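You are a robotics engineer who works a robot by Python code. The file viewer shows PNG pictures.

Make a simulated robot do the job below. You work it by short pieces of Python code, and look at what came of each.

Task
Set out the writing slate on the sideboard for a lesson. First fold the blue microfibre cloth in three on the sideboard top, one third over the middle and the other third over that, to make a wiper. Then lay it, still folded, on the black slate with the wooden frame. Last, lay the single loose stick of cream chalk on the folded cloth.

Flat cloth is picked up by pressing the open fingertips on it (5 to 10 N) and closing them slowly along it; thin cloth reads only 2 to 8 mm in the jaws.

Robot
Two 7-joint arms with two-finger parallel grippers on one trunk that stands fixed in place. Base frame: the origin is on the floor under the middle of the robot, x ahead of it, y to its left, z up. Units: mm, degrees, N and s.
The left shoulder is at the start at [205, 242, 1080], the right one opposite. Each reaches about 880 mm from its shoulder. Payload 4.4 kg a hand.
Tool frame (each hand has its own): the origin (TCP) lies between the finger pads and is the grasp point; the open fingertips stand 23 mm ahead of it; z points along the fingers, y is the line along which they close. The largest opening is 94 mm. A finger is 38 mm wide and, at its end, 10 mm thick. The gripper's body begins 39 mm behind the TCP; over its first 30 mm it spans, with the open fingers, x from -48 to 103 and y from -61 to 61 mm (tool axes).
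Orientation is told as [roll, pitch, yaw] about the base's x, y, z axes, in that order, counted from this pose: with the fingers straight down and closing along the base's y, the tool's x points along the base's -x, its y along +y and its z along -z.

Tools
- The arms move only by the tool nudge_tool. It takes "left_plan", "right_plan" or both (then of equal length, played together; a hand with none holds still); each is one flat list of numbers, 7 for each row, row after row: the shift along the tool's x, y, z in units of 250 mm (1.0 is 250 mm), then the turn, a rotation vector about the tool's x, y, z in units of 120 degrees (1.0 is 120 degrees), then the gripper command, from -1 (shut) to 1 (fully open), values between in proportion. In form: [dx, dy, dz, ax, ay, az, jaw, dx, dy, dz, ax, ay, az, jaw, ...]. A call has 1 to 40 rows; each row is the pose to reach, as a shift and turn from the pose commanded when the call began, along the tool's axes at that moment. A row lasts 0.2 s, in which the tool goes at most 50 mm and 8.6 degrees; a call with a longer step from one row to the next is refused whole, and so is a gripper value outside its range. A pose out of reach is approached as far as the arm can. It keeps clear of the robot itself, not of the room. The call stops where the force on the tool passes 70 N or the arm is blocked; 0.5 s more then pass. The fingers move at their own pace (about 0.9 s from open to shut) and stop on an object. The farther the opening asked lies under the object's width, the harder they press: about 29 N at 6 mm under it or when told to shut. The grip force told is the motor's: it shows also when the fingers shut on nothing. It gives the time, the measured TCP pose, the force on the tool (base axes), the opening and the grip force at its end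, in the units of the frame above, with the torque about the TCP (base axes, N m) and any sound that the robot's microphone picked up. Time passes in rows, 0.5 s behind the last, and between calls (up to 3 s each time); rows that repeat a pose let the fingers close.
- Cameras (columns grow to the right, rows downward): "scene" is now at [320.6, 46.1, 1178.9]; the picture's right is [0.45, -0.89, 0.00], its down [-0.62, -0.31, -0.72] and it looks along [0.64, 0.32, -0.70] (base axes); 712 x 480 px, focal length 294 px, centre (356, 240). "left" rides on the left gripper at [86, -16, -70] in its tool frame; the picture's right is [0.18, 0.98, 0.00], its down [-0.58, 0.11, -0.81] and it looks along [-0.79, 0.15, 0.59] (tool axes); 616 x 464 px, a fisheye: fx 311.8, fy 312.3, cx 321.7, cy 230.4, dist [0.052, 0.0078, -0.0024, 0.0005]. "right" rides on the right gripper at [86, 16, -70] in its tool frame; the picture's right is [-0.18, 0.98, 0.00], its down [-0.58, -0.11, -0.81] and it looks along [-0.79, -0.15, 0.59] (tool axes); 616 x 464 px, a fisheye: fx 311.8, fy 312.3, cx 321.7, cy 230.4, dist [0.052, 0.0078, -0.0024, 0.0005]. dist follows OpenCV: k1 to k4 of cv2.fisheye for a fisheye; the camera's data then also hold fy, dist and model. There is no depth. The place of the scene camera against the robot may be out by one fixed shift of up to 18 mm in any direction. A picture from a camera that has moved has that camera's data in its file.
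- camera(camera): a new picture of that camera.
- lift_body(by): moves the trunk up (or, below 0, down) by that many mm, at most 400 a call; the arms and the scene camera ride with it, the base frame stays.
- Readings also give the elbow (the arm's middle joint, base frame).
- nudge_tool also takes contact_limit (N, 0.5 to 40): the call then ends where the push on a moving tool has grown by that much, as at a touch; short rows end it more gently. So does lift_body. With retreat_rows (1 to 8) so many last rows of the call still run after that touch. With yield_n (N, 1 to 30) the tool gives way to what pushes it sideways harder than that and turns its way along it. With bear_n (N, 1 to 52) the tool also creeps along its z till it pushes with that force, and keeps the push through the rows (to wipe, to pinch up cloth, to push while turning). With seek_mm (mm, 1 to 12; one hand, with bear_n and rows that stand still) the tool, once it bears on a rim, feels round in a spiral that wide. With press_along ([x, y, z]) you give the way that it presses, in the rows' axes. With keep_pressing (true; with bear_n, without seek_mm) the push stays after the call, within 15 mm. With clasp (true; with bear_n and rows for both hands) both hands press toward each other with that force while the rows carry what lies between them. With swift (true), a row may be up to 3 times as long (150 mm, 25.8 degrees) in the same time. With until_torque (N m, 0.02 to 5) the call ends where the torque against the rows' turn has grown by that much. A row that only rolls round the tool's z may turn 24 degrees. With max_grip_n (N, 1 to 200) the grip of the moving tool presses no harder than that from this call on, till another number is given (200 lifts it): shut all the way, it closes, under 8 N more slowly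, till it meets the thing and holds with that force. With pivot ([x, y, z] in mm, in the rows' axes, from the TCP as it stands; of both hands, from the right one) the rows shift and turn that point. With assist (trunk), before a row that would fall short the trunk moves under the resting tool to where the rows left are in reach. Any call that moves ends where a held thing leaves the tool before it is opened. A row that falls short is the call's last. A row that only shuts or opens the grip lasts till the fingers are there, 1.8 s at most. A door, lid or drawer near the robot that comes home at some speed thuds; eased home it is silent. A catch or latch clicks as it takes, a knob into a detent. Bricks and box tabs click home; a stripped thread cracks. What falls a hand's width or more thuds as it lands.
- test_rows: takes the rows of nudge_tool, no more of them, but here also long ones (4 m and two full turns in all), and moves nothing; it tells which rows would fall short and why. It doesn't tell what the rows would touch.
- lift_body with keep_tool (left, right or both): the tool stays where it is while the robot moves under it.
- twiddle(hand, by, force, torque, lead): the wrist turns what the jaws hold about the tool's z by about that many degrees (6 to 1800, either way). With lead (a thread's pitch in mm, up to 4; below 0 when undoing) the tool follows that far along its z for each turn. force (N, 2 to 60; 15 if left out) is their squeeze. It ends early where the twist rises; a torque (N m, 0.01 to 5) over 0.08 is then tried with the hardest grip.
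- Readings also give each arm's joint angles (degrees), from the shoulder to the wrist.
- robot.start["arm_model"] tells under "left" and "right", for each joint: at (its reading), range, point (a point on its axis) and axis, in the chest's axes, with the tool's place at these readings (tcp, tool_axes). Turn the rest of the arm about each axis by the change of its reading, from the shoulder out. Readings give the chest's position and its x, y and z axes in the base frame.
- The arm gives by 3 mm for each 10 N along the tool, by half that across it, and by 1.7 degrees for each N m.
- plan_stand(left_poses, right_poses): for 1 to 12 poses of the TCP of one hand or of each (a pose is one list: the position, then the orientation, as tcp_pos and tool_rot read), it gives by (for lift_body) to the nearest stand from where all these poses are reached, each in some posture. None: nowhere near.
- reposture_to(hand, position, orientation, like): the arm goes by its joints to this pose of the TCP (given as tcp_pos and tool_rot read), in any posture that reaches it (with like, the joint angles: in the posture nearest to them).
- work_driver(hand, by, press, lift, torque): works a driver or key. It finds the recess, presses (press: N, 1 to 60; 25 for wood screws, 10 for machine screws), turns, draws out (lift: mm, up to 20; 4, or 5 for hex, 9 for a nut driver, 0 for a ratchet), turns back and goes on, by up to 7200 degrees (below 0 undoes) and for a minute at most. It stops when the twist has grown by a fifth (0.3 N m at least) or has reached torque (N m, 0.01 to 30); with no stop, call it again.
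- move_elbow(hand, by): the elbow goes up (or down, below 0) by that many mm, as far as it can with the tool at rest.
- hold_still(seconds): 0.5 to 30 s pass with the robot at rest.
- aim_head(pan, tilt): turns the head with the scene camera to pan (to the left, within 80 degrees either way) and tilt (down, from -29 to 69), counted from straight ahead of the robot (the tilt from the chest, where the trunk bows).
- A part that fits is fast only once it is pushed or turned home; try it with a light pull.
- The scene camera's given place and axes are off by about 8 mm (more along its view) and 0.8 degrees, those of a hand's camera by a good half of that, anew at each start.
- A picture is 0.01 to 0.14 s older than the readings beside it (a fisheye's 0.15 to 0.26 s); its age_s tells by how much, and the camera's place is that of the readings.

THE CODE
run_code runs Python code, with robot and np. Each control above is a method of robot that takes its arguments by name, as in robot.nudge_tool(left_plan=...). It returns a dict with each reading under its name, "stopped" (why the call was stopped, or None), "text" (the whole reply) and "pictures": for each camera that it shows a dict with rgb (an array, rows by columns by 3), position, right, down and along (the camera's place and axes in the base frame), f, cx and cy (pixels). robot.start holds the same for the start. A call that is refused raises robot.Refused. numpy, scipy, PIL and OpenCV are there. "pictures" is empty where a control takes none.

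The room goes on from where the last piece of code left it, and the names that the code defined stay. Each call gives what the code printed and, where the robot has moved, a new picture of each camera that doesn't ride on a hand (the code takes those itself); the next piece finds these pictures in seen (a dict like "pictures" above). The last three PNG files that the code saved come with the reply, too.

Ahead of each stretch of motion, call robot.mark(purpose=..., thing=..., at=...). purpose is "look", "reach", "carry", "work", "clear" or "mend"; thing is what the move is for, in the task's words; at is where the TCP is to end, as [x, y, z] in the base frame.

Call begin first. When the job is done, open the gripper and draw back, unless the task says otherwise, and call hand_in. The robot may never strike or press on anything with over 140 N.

Request:
begin()

```text
The code runs in /workdir/runs/start0.
clock: 0.0
left_tcp_pos: [483.3, 362.1, 1054.7]
left_tool_rot: [0.0, 0.0, 0.1]
left_wrist_force: [0.5, -0.1, 0.9]
left_torque: [0.0, 0.0, 0.02]
left_finger_gap: 93.9
left_grasp_force: 0.1
left_joint angles: [60.5, 135.9, -25.2, 135.3, 125.5, -69.4, 34.8]
left_elbow: [193.7, 529.7, 1319.3]
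right_tcp_pos: [457.9, -26.9, 1087.1]
right_tool_rot: [0.0, 0.0, 0.0]
right_wrist_force: [-1.3, -0.4, 0.4]
right_torque: [0.03, 0.01, 0.02]
right_finger_gap: 94.1
right_grasp_force: 0.1
right_joint angles: [115.3, 42.8, -44.1, 131.5, -69.5, 111.8, -61.9]
right_elbow: [580.5, -322.5, 1114.0]
trunk travel left (down, up): [-100.0, 288.0]
chest position: [165.2, -0.4, 1091.4]
chest axes: [[0.8521, -0.0002, -0.5234], [0.0002, 1.0, 0.0], [0.5234, -0.0001, 0.8521]]
head pan, tilt: [26.8, 44.3]
at 0 s; pictures: scene
```

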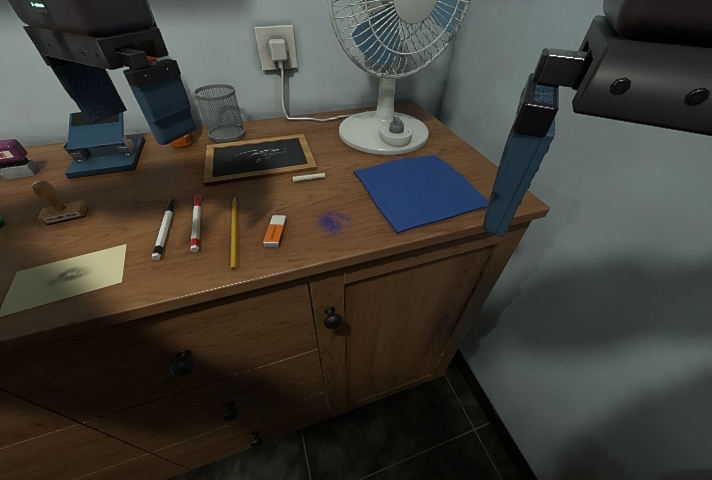

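```python
import cv2, json
from PIL import Image
print(robot.start.keys())
print(robot.start['text'])
print(robot.start['arm_model'])
P={}
for c in ['scene','left','right']:
    r=robot.camera(camera=c)
    p=r['pictures'][c]; P[c]=p
    print({k:v for k,v in p.items() if k!='rgb'})
    im=Image.fromarray(p['rgb']); im.resize((im.width*2,im.height*2),Image.LANCZOS).save(c+'0.png')
```

```text
dict_keys(['stopped', 'text', 'clock', 'left_tcp_pos', 'left_tool_rot', 'left_wrist_force', 'left_torque', 'left_finger_gap', 'left_grasp_force', 'left_joint angles', 'left_elbow', 'right_tcp_pos', 'right_tool_rot', 'right_wrist_force', 'right_torque', 'right_finger_gap', 'right_grasp_force', 'right_joint angles', 'right_elbow', 'trunk travel left (down, up)', 'chest position', 'chest axes', 'head pan, tilt', 'pictures', 'arm_model'])
clock: 0.0
left_tcp_pos: [483.3, 362.1, 1054.7]
left_tool_rot: [0.0, 0.0, 0.1]
left_wrist_force: [0.5, -0.1, 0.9]
left_torque: [0.0, 0.0, 0.02]
left_finger_gap: 93.9
left_grasp_force: 0.1
left_joint angles: [60.5, 135.9, -25.2, 135.3, 125.5, -69.4, 34.8]
left_elbow: [193.7, 529.7, 1319.3]
right_tcp_pos: [457.9, -26.9, 1087.1]
right_tool_rot: [0.0, 0.0, 0.0]
right_wrist_force: [-1.3, -0.4, 0.4]
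right_torque: [0.03, 0.01, 0.02]
right_finger_gap: 94.1
right_grasp_force: 0.1
right_joint angles: [115.3, 42.8, -44.1, 131.5, -69.5, 111.8, -61.9]
right_elbow: [580.5, -322.5, 1114.0]
trunk travel left (down, up): [-100.0, 288.0]
chest position: [165.2, -0.4, 1091.4]
chest axes: [[0.8521, -0.0002, -0.5234], [0.0002, 1.0, 0.0], [0.5234, -0.0001, 0.8521]]
head pan, tilt: [26.8, 44.3]
{'left': {'at': [60.48, 135.95, -25.19, 135.33, 125.55, -69.38, 34.76], 'range': [[-66.0, 170.0], [-23.0, 147.0], [-147.0, 147.0], [2.0, 144.0], [-164.0, 164.0], [-115.0, 115.0], [-172.0, 172.0]], 'point': [[20.0, 170.8, 0.0], [39.0, 241.5, 10.6], [-8.0, 327.7, 65.1], [-93.3, 529.4, 212.6], [7.6, 487.9, 249.1], [204.8, 362.4, 273.2], [233.6, 362.4, 226.3]], 'axis': [[0.0, -0.9553, -0.2955], [0.4927, -0.2572, 0.8313], [0.4187, -0.7674, -0.4855], [0.4806, 0.6409, -0.5986], [-0.8395, 0.5336, -0.1026], [-0.4858, -0.8216, -0.2984], [-0.5235, 0.0001, 0.852]], 'slides': [False, False, False, False, False, False, False], 'tcp': [289.6, 362.4, 135.2], 'tool_axes': [[-0.852, 0.0, -0.5235], [0.0001, 1.0, -0.0001], [0.5235, -0.0001, -0.852]]}, 'right': {'at': [115.32, 42.8, -44.13, 131.53, -69.54, 111.8, -61.9], 'range': [[-66.0, 170.0], [-23.0, 147.0], [-147.0, 147.0], [2.0, 144.0], [-164.0, 164.0], [-115.0, 115.0], [-172.0, 172.0]], 'point': [[20.0, -170.8, 0.0], [39.8, -235.6, 29.8], [131.3, -269.1, 85.5], [343.8, -321.2, 233.2], [299.8, -220.3, 266.4], [166.7, -27.7, 287.2], [195.4, -27.7, 240.3]], 'axis': [[0.0, -0.9553, 0.2955], [0.4276, -0.2671, -0.8636], [0.8152, -0.299, 0.4961], [-0.5782, -0.4715, 0.6659], [-0.5665, 0.8193, 0.0883], [-0.7522, -0.4704, -0.4614], [0.5228, 0.0, -0.8524]], 'slides': [False, False, False, False, False, False, False], 'tcp': [251.4, -27.7, 149.1], 'tool_axes': [[-0.8524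, 0.0007, -0.5228], [0.0006, 1.0, 0.0003], [0.5228, 0.0, -0.8524]]}}
{'position': array([ 320.6,   46.1, 1178.9]), 'right': array([ 0.4506, -0.8927,  0.    ]), 'down': array([-0.6231, -0.3145, -0.7162]), 'along': array([ 0.6394,  0.3227, -0.6979]), 'f': 293.9, 'cx': 356.0, 'cy': 240.0, 'age_s': 0.047}
{'position': array([ 397.3,  347.4, 1125.1]), 'right': array([-1.848e-01,  9.827e-01, -7.000e-04]), 'down': array([0.5814, 0.1099, 0.8062]), 'along': array([ 0.7924,  0.1486, -0.5917]), 'f': 311.8, 'cx': 321.7, 'cy': 230.4, 'fy': 312.3, 'dist': array([ 0.052 ,  0.0078, -0.0024,  0.0005]), 'model': 'fisheye', 'age_s': 0.171}
{'position': array([ 370.9,  -11.8, 1157.8]), 'right': array([1.833e-01, 9.830e-01, 6.000e-04]), 'down': array([ 0.5816, -0.1089,  0.8061]), 'along': array([ 0.7925, -0.1475, -0.5917]), 'f': 311.8, 'cx': 321.7, 'cy': 230.4, 'fy': 312.3, 'dist': array([ 0.052 ,  0.0078, -0.0024,  0.0005]), 'model': 'fisheye', 'age_s': 0.22}
at 0 s; pictures: scene0.png, left0.png, right0.png
```

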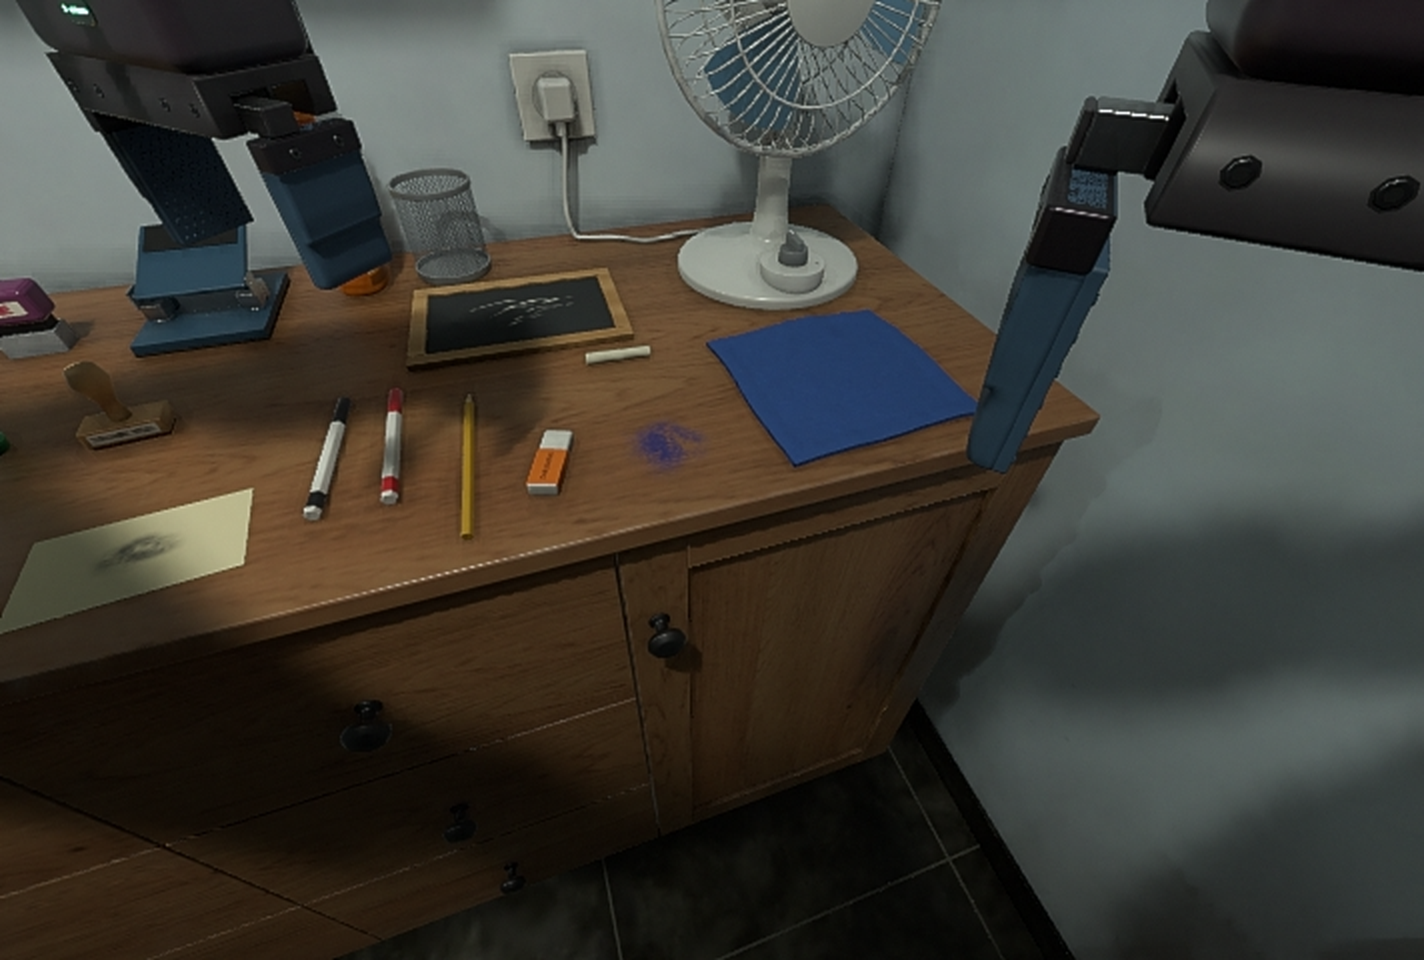

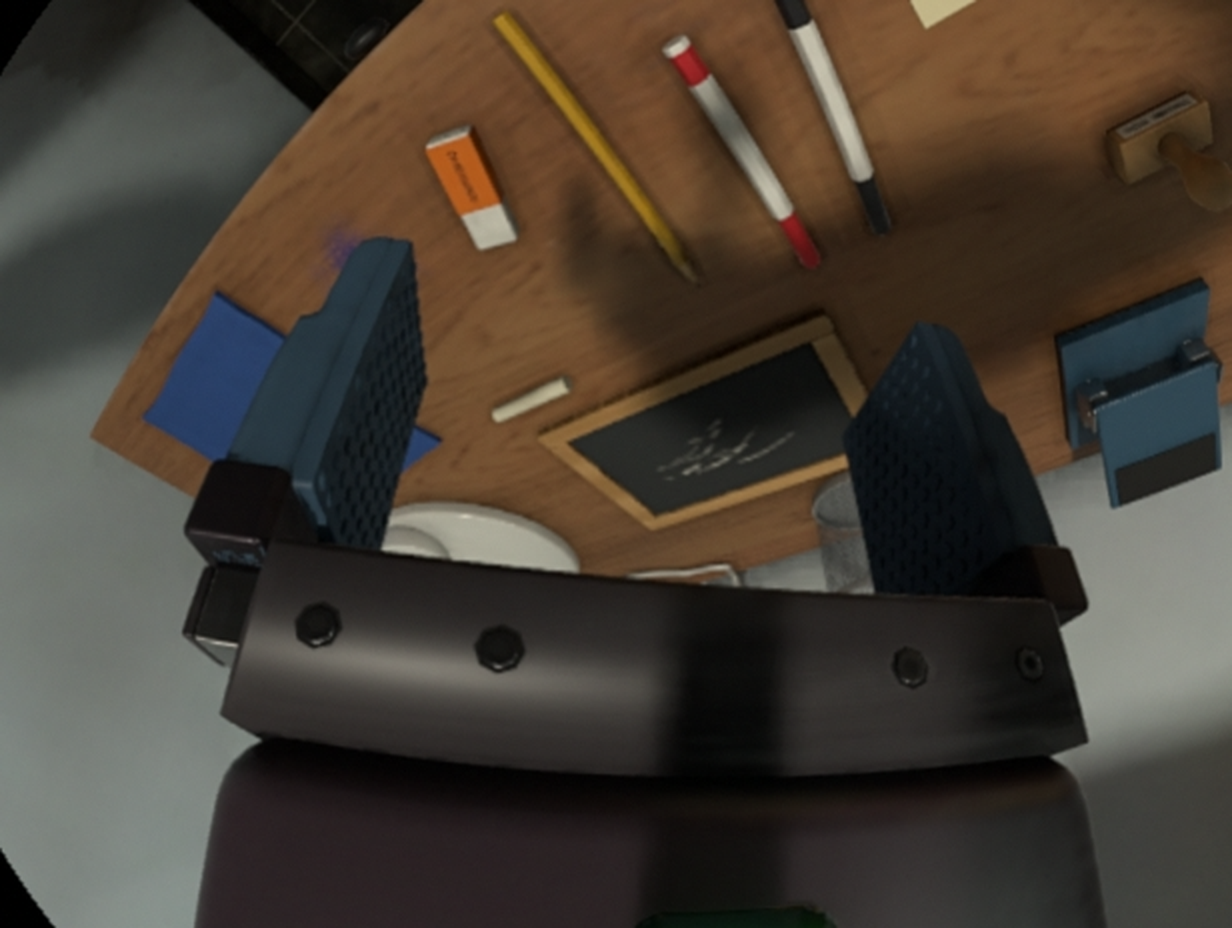

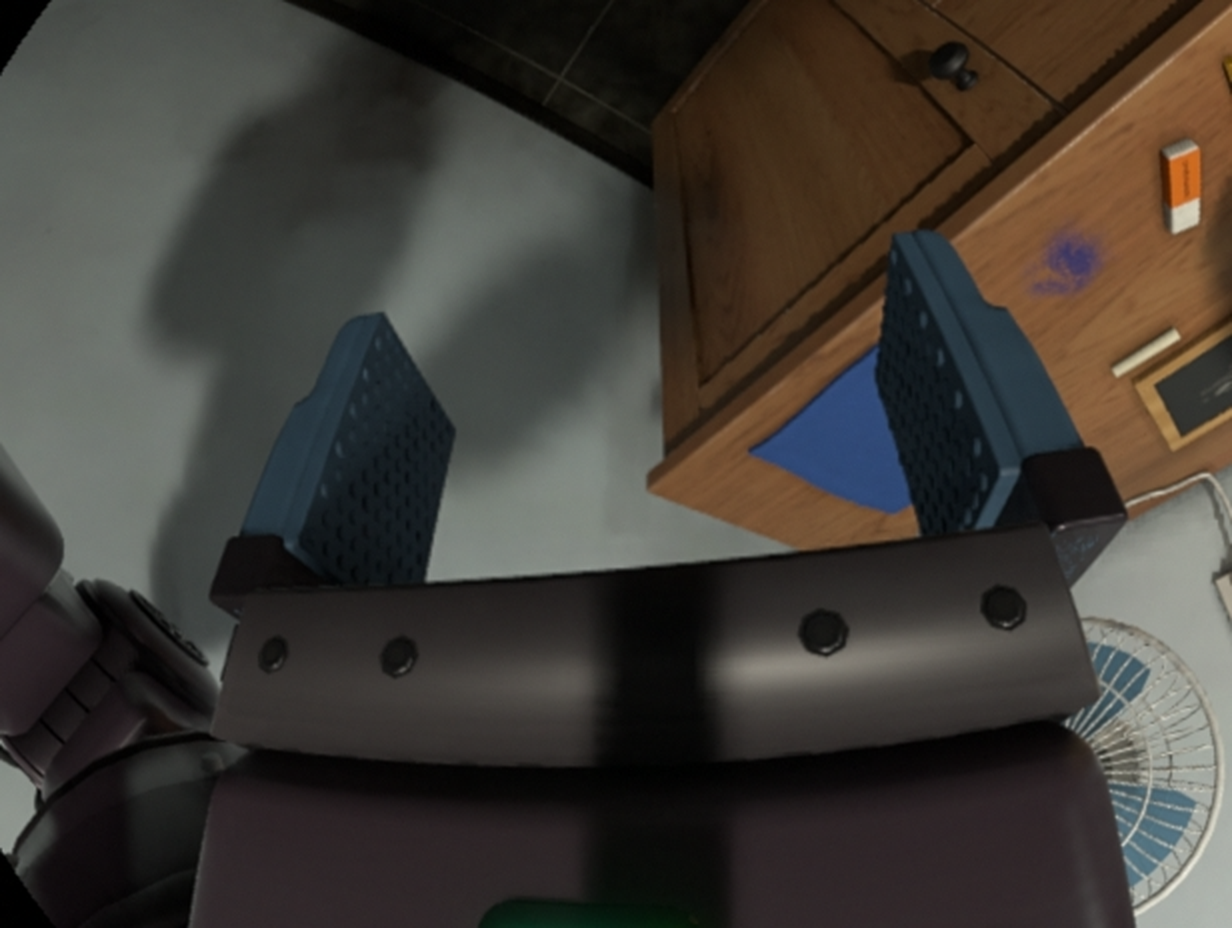

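```python
from scipy.spatial.transform import Rotation as Rot
def ray(p,u,v):
    if p.get('model')=='fisheye':
        K=np.array([[p['f'],0,p['cx']],[0,p['fy'],p['cy']],[0,0,1.]])
        xd=(u-p['cx'])/p['f']; yd=(v-p['cy'])/p['fy']; td=np.hypot(xd,yd); k=p['dist']; t=td
        for _ in range(30):
            t=td/(1+k[0]*t**2+k[1]*t**4+k[2]*t**6+k[3]*t**8)
        s=np.sin(t)/max(td,1e-9); c=np.array([xd*s,yd*s,np.cos(t)])
    else:
        c=np.array([(u-p['cx'])/p['f'],(v-p['cy'])/p['f'],1.])
    d=c[0]*np.array(p['right'])+c[1]*np.array(p['down'])+c[2]*np.array(p['along'])
    return np.array(p['position'],float),d/np.linalg.norm(d)
def proj(p,X):
    X=np.atleast_2d(np.array(X,float))-p['position']
    x=X@p['right'];y=X@p['down'];z=X@p['along']
    if p.get('model')=='fisheye':
        r=np.hypot(x,y); t=np.arctan2(r,z);k=p['dist']
        td=t*(1+k[0]*t**2+k[1]*t**4+k[2]*t**6+k[3]*t**8)
        return np.stack([p['cx']+p['f']*td*x/np.maximum(r,1e-9),p['cy']+p['fy']*td*y/np.maximum(r,1e-9)],-1)
    return np.stack([p['cx']+p['f']*x/z,p['cy']+p['f']*y/z],-1)
def onz(p,u,v,z):
    o,d=ray(p,u,v); return o+d*(z-o[2])/d[2]
def tri(obs):
    A=np.zeros((3,3));b=np.zeros(3);R=[]
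    for p,u,v in obs:
        o,d=ray(p,u,v);M=np.eye(3)-np.outer(d,d);A+=M;b+=M@o;R.append((o,M))
    X=np.linalg.solve(A,b);return X.round(1),[round(float(np.linalg.norm(M@(X-o))),1) for o,M in R]
def crop(p,box,s,name):
    im=Image.fromarray(p['rgb']).crop(box); im=im.resize((im.width*s,im.height*s),Image.BICUBIC); im.save(name)
S,L,R=P['scene'],P['left'],P['right']
h=lambda p,u,v:(p,u/2-.25,v/2-.25)
pts={'table corner':[h(S,1099,416),h(L,91,435),h(R,647,486)],
'cloth nearright':[h(S,979,410),h(L,144,417),h(R,750,451)],
'cloth nearleft':[h(S,796,463),h(L,217,293)],
'cloth farleft':[h(S,707,344),h(L,442,440)],
'cloth farright':[h(S,871,311),h(R,896,514)],
'chalk l':[h(S,586,358),h(L,570,384),h(R,1177,333)],
'chalk r':[h(S,650,351),h(L,494,416),h(R,1115,371)],
'slate nr':[h(S,633,334),h(L,540,437),h(R,1134,380)],
'slate fr':[h(S,609,269),h(L,652,528),h(R,1174,449)],
'slate nl':[h(S,407,364),h(L,826,316)],
'stain':[h(S,662,443),h(R,1071,260)],
}
for k,v in pts.items(): print(k,*tri(v))
print(tri(pts['table corner'][1:]),tri(pts['cloth nearright'][1:]),tri(pts['chalk l'][1:]),tri(pts['chalk r'][1:]),tri(pts['slate nr'][1:]),tri(pts['slate fr'][1:]))
crop(S,(320,120,560,260),6,'a.png')
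crop(S,(180,110,360,210),8,'b.png')
```

```text
table corner [827.  -82.4 852.2] [16.4, 6.4, 12.3]
cloth nearright [777.4  11.4 861.2] [16.5, 6.7, 12.6]
cloth nearleft [634.9 138.2 872.2] [8.9, 8.9]
cloth farleft [747.8 271.  876.3] [9.5, 9.5]
cloth farright [996.5 167.3 815.5] [9.9, 9.9]
chalk l [684.3 354.6 866. ] [16.1, 6.4, 11.7]
chalk r [721.1 307.7 867.2] [15.2, 5.7, 11.0]
slate nr [740.9 339.  864.4] [17.1, 5.4, 13.0]
slate fr [846.8 438.7 867.2] [16.8, 7.4, 10.8]
slate nl [577.5 469.3 898.6] [7.2, 7.2]
stain [637.5 249.6 840.4] [13.9, 13.9]
(array([836.5, -95.6, 838.4]), [0.1, 0.1]) (array([ 7.863e+02, -1.000e-01,  8.479e+02]), [1.0, 1.0]) (array([691.7, 354.3, 850.8]), [0.2, 0.2]) (array([727.8, 305.8, 854. ]), [0.3, 0.3]) (array([749.3, 338.2, 849.2]), [1.6, 1.6]) (array([857. , 440.8, 852.7]), [0.2, 0.2])
at 0 s; pictures: a.png, b.png
```

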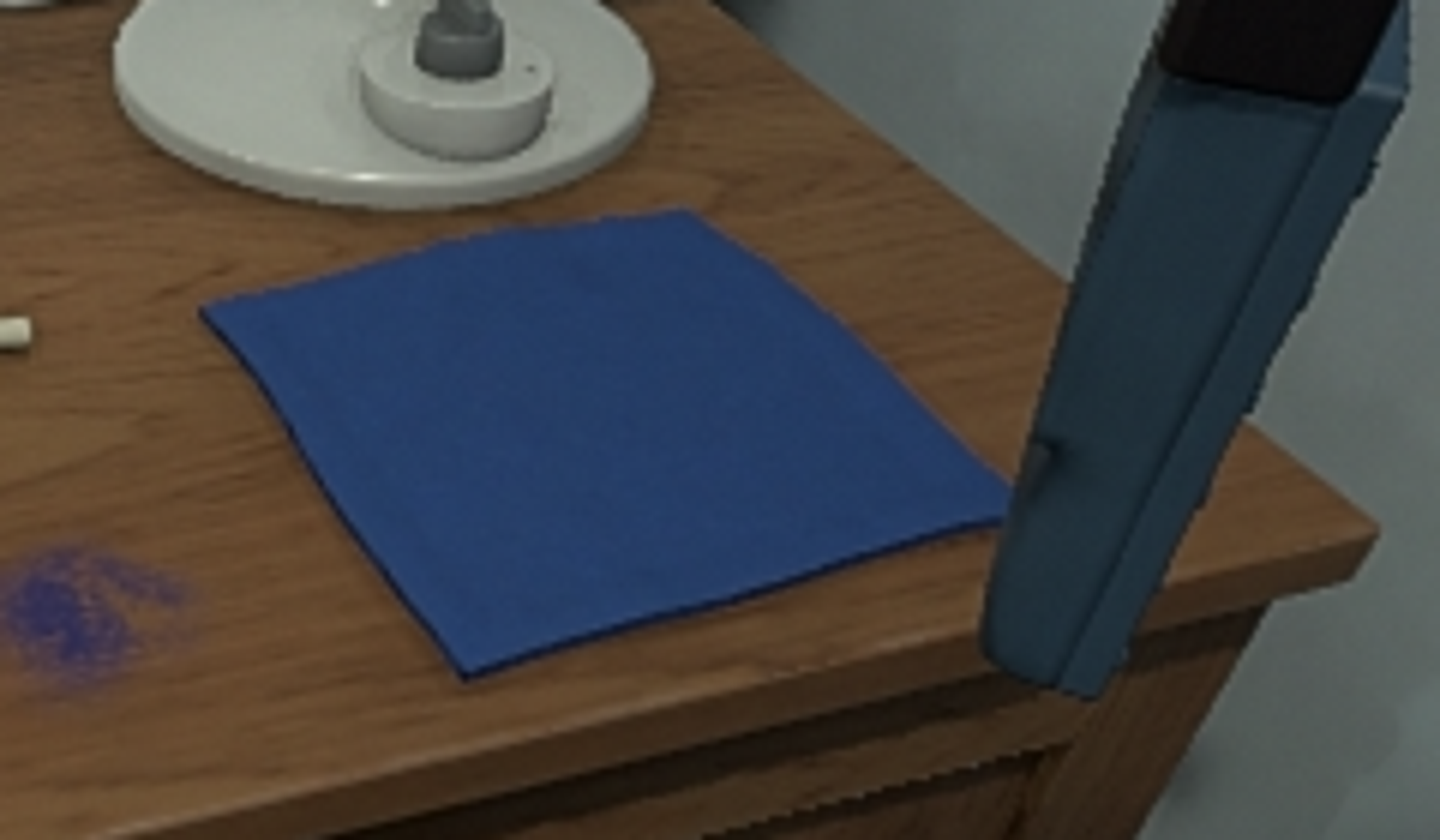

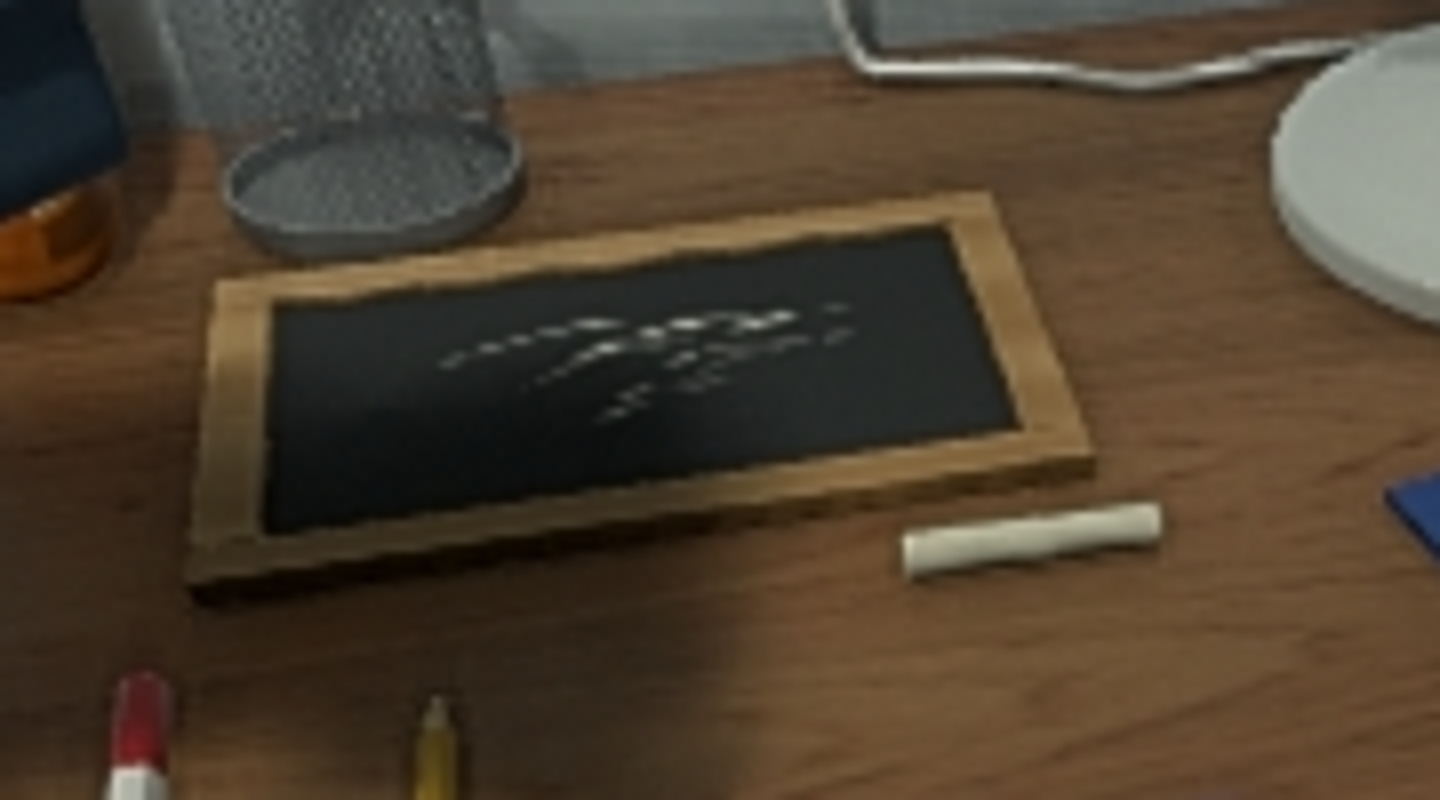

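```python
from scipy.optimize import least_squares
def adj(p,x):
    q=dict(p);Rm=Rot.from_rotvec(np.radians(x[3:6])).as_matrix()
    q['position']=np.array(p['position'])+x[:3]
    for k in['right','down','along']: q[k]=Rm@np.array(p[k])
    return q
hts={'table corner':0,'cloth nearright':3,'cloth nearleft':3,'cloth farleft':3,'cloth farright':3,'chalk l':5,'chalk r':5,'slate nr':9,'slate fr':9,'slate nl':9,'stain':0}
pts['eraser']=[h(S,543,431),h(L,517,238),h(R,1200,224)];hts['eraser']=11
pts['eraser2']=[h(S,573,432),h(L,479,248),h(R,1170,231)];hts['eraser2']=11
pts['pencil tip']=[h(S,469,394),h(L,700,283)];hts['pencil tip']=4
pts['pencil end']=[h(S,466,537),h(L,501,18)];hts['pencil end']=4
pts['paper']=[h(S,253,489),h(L,926,27)];hts['paper']=0
names=list(pts)
def res(x):
    cams={id(S):adj(S,x[:6]),id(L):adj(L,x[6:12]),id(R):adj(R,x[12:18])}
    z=x[18];r=[]
    for i,n in enumerate(names):
        X=np.array([x[19+2*i],x[20+2*i],z+hts[n]])
        for p,u,v in pts[n]: r+=list((proj(cams[id(p)],X)[0]-[u,v])/0.8)
    r+=list(x[:3]/12)+list(x[3:6]/.6)+list(x[6:9]/3)+list(x[9:12]/.35)+list(x[12:15]/3)+list(x[15:18]/.35)
    return np.array(r)
x0=np.r_[np.zeros(18),843,np.concatenate([tri(pts[n])[0][:2] for n in names])]
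s=least_squares(res,x0);x=s.x
print(x[:19].round(2),np.abs(s.fun).max())
for i,n in enumerate(names): print(n,x[19+2*i:21+2*i].round(1))
xs=x[:6].copy();xl=x[6:12].copy();xr=x[12:18].copy();ZT=x[18]
S2=adj(S,xs)
def topdown(p,z,x0=450,x1=1100,y0=-150,y1=650,s=1.6,name=None,grid=50):
    W=int((y1-y0)*s);H=int((x1-x0)*s)
    yy,xx=np.meshgrid(y1-(np.arange(W)+.5)/s,x1-(np.arange(H)+.5)/s)
    uv=proj(p,np.stack([xx.ravel(),yy.ravel(),np.full(xx.size,z)],-1)).astype(np.float32)
    im=cv2.remap(p['rgb'],uv[:,0].reshape(H,W),uv[:,1].reshape(H,W),cv2.INTER_CUBIC)
    if grid:
        ov=im.copy()
        for X in range(int(np.ceil(x0/grid)*grid),int(x1),grid):
            v=int((x1-X)*s);cv2.line(ov,(0,v),(W,v),(255,255,255),1);cv2.putText(im,str(X),(2,v-2),0,.45,(255,255,0),1);cv2.putText(ov,str(X),(2,v-2),0,.45,(255,255,0),1)
        for Y in range(int(np.ceil(y0/grid)*grid),int(y1),grid):
            u=int((y1-Y)*s);cv2.line(ov,(u,0),(u,H),(255,255,255),1);cv2.putText(im,str(Y),(u+2,12),0,.45,(255,255,0),1);cv2.putText(ov,str(Y),(u+2,12),0,.45,(255,255,0),1)
        im=cv2.addWeighted(im,.75,ov,.25,0)
    if name: Image.fromarray(im).save(name)
    return im
topdown(S2,ZT+3,x1=1200,name='a.png');
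```

```text
[-8.0100e+00 -1.4870e+01 -1.4080e+01 -5.0000e-01  1.2000e-01 -1.5000e-01
 -6.1000e-01  3.6000e-01  2.1000e+00 -9.0000e-02  5.0000e-02 -2.0000e-02
  1.1100e+00  5.7000e-01 -1.2200e+00  1.1000e-01 -5.0000e-02 -1.0000e-02
  8.4582e+02] 1.8905990350209123
table corner [828.2 -91.2]
cloth nearright [784.9   2. ]
cloth nearleft [646.  122.9]
cloth farleft [770.9 264.9]
cloth farright [916.  140.6]
chalk l [692.5 354.6]
chalk r [731.6 306.6]
slate nr [745.3 336.4]
slate fr [856.  439.7]
slate nl [602.5 492.9]
stain [621.5 230.9]
eraser [582.5 316.9]
eraser2 [591.1 296. ]
pencil tip [599.  416.4]
pencil end [473.1 301. ]
paper [436.9 479.6]
at 0 s; pictures: a.png
```

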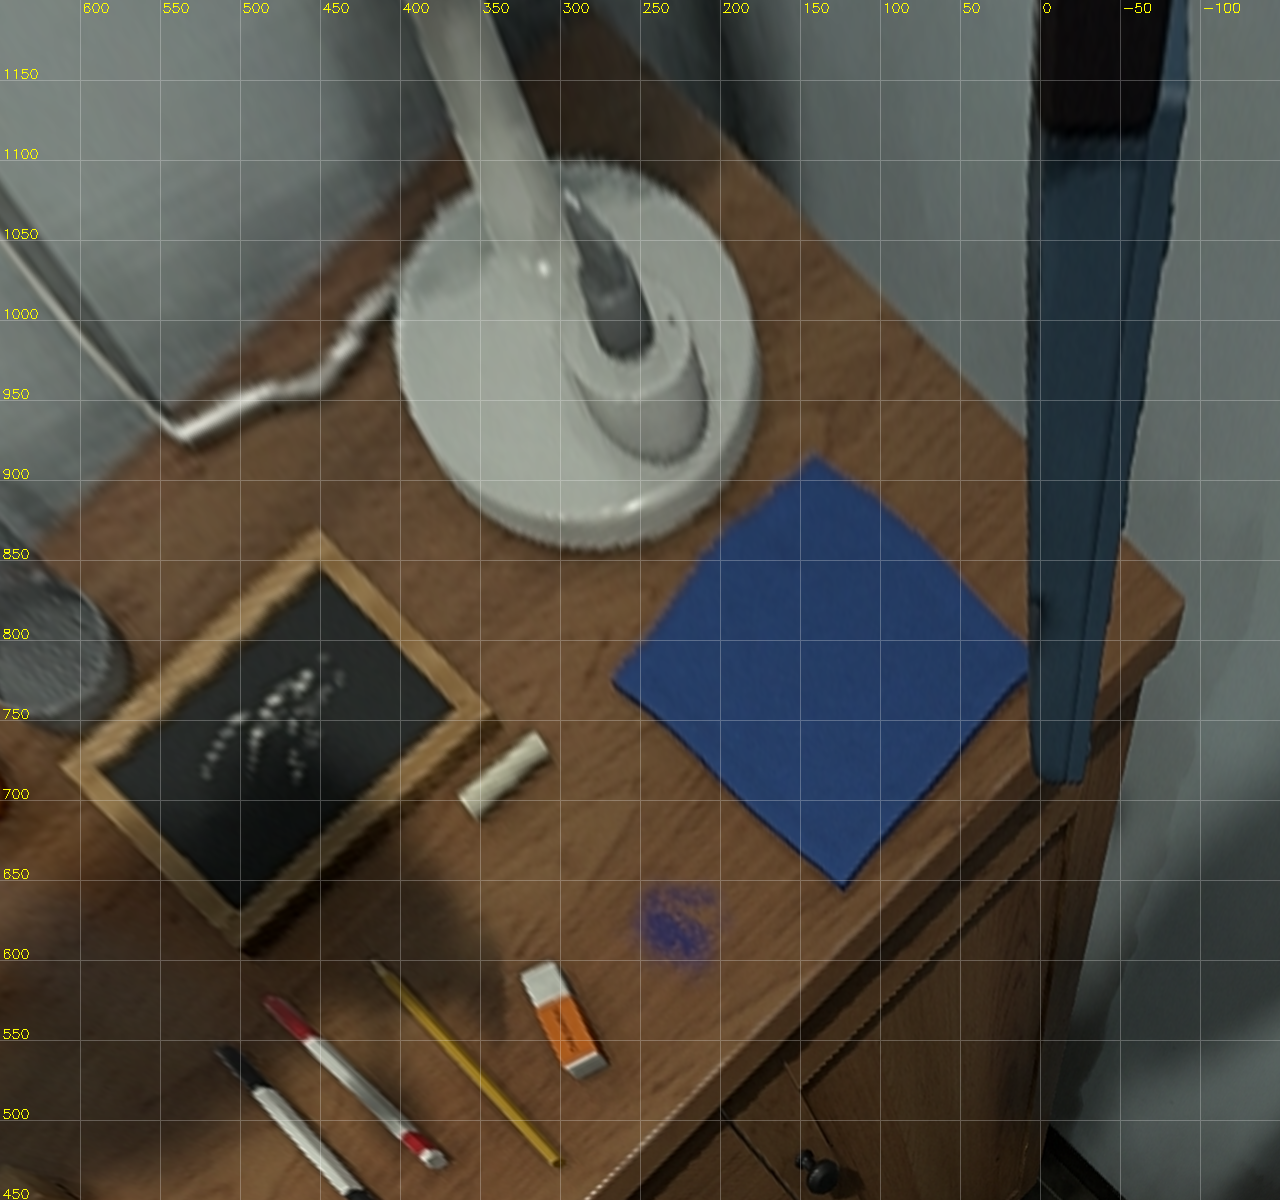

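```python
R0=np.diag([-1.,1,-1])
def rotm(rpy): return Rot.from_euler('xyz',rpy,degrees=True).as_matrix()@R0
def rpy(M): return Rot.from_matrix(M@R0.T).as_euler('xyz',degrees=True)
ang=np.radians(-41.0); U=np.array([np.cos(ang),np.sin(ang),0]); W=np.array([-np.sin(ang),np.cos(ang),0]); Z=np.array([0,0,1.])
def uw(X): X=np.array(X,float); return np.array([X[:2]@U[:2],X[:2]@W[:2]]+list(X[2:])).round(1)
def B(u,w,z): return u*U+w*W+z*Z
for i,n in enumerate(names): print(n,uw(x[19+2*i:21+2*i]))
R2=adj(R,xr);L2=adj(L,xl)
print('fan hub',uw(tri([h(S2,829,3),h(R2,1098,768)])[0]),tri([h(S2,829,3),h(R2,1098,768)]))
for uv in [(920,705),(1070,955)]:
    print('skirt',uw(onz(S2,uv[0]/2,uv[1]/2,0)),uw(onz(S2,uv[0]/2+8,uv[1]/2,70)))
def topuw(p,z,u0=330,u1=680,w0=470,w1=780,s=3.5,name=None,grid=20):
    Wd=int((u1-u0)*s);H=int((w1-w0)*s)
    uu,ww=np.meshgrid(u0+(np.arange(Wd)+.5)/s,w1-(np.arange(H)+.5)/s)
    X=uu.reshape(-1,1)*U+ww.reshape(-1,1)*W+z*Z
    uv=proj(p,X).astype(np.float32)
    im=cv2.remap(p['rgb'],uv[:,0].reshape(H,Wd),uv[:,1].reshape(H,Wd),cv2.INTER_CUBIC)
    im=(255*(im/255.)**0.7).astype(np.uint8)
    if grid:
        ov=im.copy()
        for a in range(int(np.ceil(u0/grid)*grid),int(u1),grid):
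            k=int((a-u0)*s);cv2.line(ov,(k,0),(k,H),(255,255,255),1)
            for q in(im,ov):cv2.putText(q,str(a),(k+2,12),0,.42,(255,255,0),1)
        for a in range(int(np.ceil(w0/grid)*grid),int(w1),grid):
            k=int((w1-a)*s);cv2.line(ov,(0,k),(Wd,k),(255,255,255),1)
            for q in(im,ov):cv2.putText(q,str(a),(2,k-2),0,.42,(255,255,0),1)
        im=cv2.addWeighted(im,.82,ov,.18,0)
    if name: Image.fromarray(im).save(name)
    return im
topuw(S2,ZT+3,name='a.png')
def ori(yaw=49.,lean=0.):
    # lean>0: the hand's body leans toward +U
    return Rot.from_rotvec(np.radians(lean)*W).as_matrix()@rotm([0,0,yaw])
def rel(p0,M0,p,M,jaw):
    return list(M0.T@(np.array(p)-p0)/250)+list(np.degrees(Rot.from_matrix(M0.T@M).as_rotvec())/120)+[jaw]
st=robot.start
p0=np.array(st['left_tcp_pos']);M0=rotm(st['left_tool_rot'])
rows=[]
for p,M in [(B(410,615,930),ori()),(B(410,615,869),ori()),(B(460,615,920),ori(49,15)),(B(530,615,880),ori(49,40)),(B(590,615,920),ori()),(B(590,615,869),ori()),(B(470,615,885),ori(49,-40)),(B(500,615,870),ori()),(B(500,615,1000),ori()),(np.array([729,466,900]),ori(-48)),(np.array([712,331,870]),ori(-51))]:
    rows+=rel(p0,M0,p,M,0)
print(robot.test_rows(left_plan=rows)['text'])
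```

```text
table corner [684.9 474.6]
cloth nearright [591.1 516.4]
cloth nearleft [406.9 516.6]
cloth farleft [408.  705.7]
cloth farright [599.1 707. ]
chalk l [290. 722.]
chalk r [351.  711.4]
slate nr [341.8 742.9]
slate fr [357.6 893.5]
slate nl [131.3 767.2]
stain [317.6 582. ]
eraser [231.7 621.3]
eraser2 [251.9 611.2]
pencil tip [178.9 707.3]
pencil end [159.6 537.5]
paper [ 15.1 648.6]
fan hub [ 405.3  540.5 1134.7] (array([ 660.5,  142. , 1134.7]), [4.3, 4.3])
skirt [817.  555.5   0. ] [809.3 524.3  70. ]
skirt [788.4 136.1   0. ] [775.7 132.7  70. ]
every row is in reach
at 0 s; pictures: scene, a.png
```

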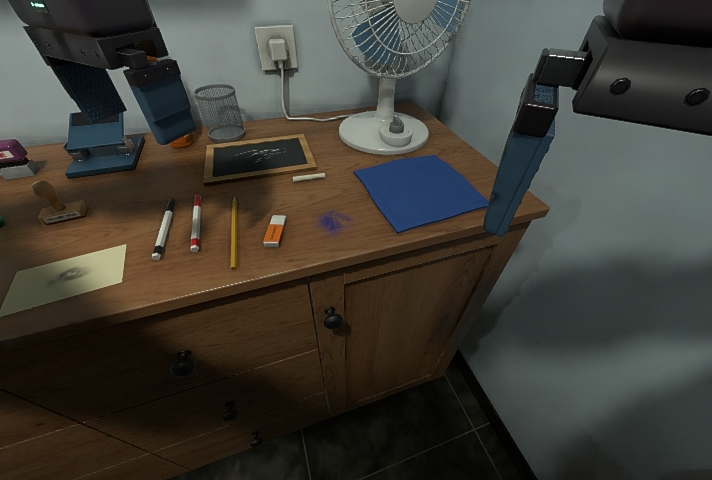

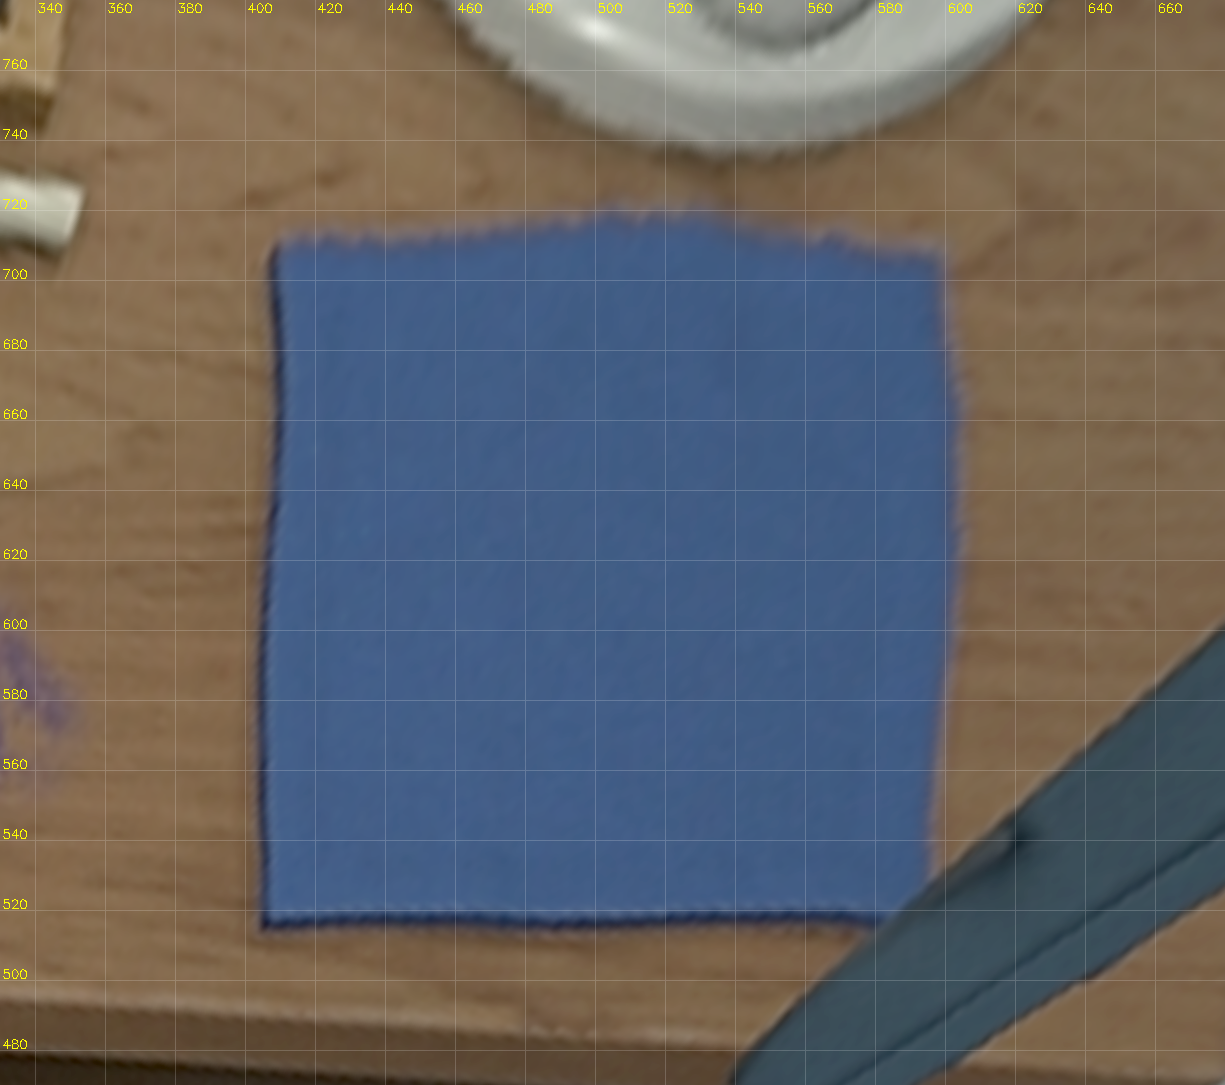

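```python
from scipy.spatial.transform import Slerp
from scipy.interpolate import PchipInterpolator
last=robot.start
cmd={'p':np.array(last['left_tcp_pos']),'M':rotm(last['left_tool_rot']),'j':1.0}
J=lambda g: float(np.clip(2*g/94-1,-1,1))
def show(r):
    print('stop',r['stopped'],'| t',r['clock'],'| tcp',r['left_tcp_pos'],'uw',uw(r['left_tcp_pos']),'rot',r['left_tool_rot'],'F',r['left_wrist_force'],'T',r['left_torque'],'gap',r['left_finger_gap'],'grip',r['left_grasp_force'],'elbow',r['left_elbow'],'q',r['left_joint angles'])
def path(wps,step=38,astep=7,n=None,ease=True):
    # wps: list of (p,M,jaw); smooth path from the commanded pose
    ps=np.array([cmd['p']]+[np.array(w[0],float) for w in wps]);Ms=[cmd['M']]+[w[1] for w in wps];js=np.array([cmd['j']]+[w[2] for w in wps])
    rs=Rot.from_matrix(np.array(Ms))
    d=[max(np.linalg.norm(ps[i+1]-ps[i])/step,np.degrees((rs[i].inv()*rs[i+1]).magnitude())/astep,1e-3) for i in range(len(wps))]
    s=np.r_[0,np.cumsum(d)]
    N=n or max(2,int(np.ceil(s[-1]*(1.35 if ease else 1))))
    t=np.arange(1,N+1)/N
    if ease: t=0.4*t+0.6*(3*t**2-2*t**3)
    t=np.clip(t*s[-1],0,s[-1])
    pp=PchipInterpolator(s,ps)(t) if len(wps)>1 else np.array([ps[0]+(ps[1]-ps[0])*k/s[-1] for k in t])
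    return list(zip(pp,Slerp(s,rs)(t).as_matrix(),np.interp(t,s,js)))
def rows_of(tr):
    rows=[]
    for p,M,j in tr: rows+=[float(v) for v in rel(cmd['p'],cmd['M'],p,M,j)]
    return rows
def run(tr,sync=False,**kw):
    global last
    r=robot.nudge_tool(left_plan=rows_of(tr),**kw);last=r
    cmd['p'],cmd['M'],cmd['j']=np.array(tr[-1][0]),tr[-1][1],tr[-1][2]
    if r['stopped'] or sync or 'bear_n' in kw:
        cmd['p']=np.array(r['left_tcp_pos']);print(r['text'].split('\n')[0])
    show(r);return r
def pic(c,name=None,s=2,gam=0.75):
    p=robot.camera(camera=c)['pictures'][c]
    if c=='scene': p=adj(p,xs)
    if name:
        im=Image.fromarray((255*(p['rgb']/255.)**gam).astype(np.uint8));im.resize((im.width*s,im.height*s),Image.LANCZOS).save(name)
    return p
T=B(424,614,935)
robot.mark(purpose='reach',thing='blue microfibre cloth',at=B(424,614,871).round().tolist())
r=run(path([(T,ori(),J(40))]))
print(r['text'])
La=pic('left','l.png');topuw(La,ZT+3,u0=300,name='a.png');
```

```text
stop None | t 3.1 | tcp [702.0, 201.7, 946.7] uw [397.5 612.8 946.7] rot [-0.1, -0.3, 45.1] F [0.5, 0.5, -0.1] T [-0.01, -0.03, 0.02] gap 41.9 grip 0.0 elbow [472.0, 454.7, 1169.6] q [-55.9, 146.5, 88.3, 96.0, 100.7, -78.8, 98.6]
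clock: 3.1
left_tcp_pos: [702.0, 201.7, 946.7]
left_tool_rot: [-0.1, -0.3, 45.1]
left_wrist_force: [0.5, 0.5, -0.1]
left_torque: [-0.01, -0.03, 0.02]
left_finger_gap: 41.9
left_grasp_force: 0.0
left_joint angles: [-55.9, 146.5, 88.3, 96.0, 100.7, -78.8, 98.6]
left_elbow: [472.0, 454.7, 1169.6]
left hand out of reach, approached as far as the arm can: row 11 (row 11: joint 2 at its end (1 is at the shoulder); short by 13.0 mm and 2.0 degrees)
right_tcp_pos: [457.9, -27.1, 1087.3]
right_tool_rot: [0.0, 0.0, 0.1]
right_wrist_force: [0.6, 0.5, 0.0]
right_torque: [0.01, -0.01, -0.03]
right_finger_gap: 94.1
right_grasp_force: 0.0
right_joint angles: [115.6, 42.7, -44.0, 131.6, -69.4, 111.9, -61.7]
right_elbow: [584.0, -318.8, 1108.9]
left joints allow a turn about the tool's z of: [270.0, -70.0]
trunk travel left (down, up): [-100.0, 288.0]
chest position: [166.5, -1.0, 1090.4]
chest axes: [[0.8505, 0.0001, -0.526], [0.0, 1.0, 0.0002], [0.526, -0.0002, 0.8505]]
head pan, tilt: [26.8, 44.3]
at 3 s; pictures: scene, l.png, a.png
```

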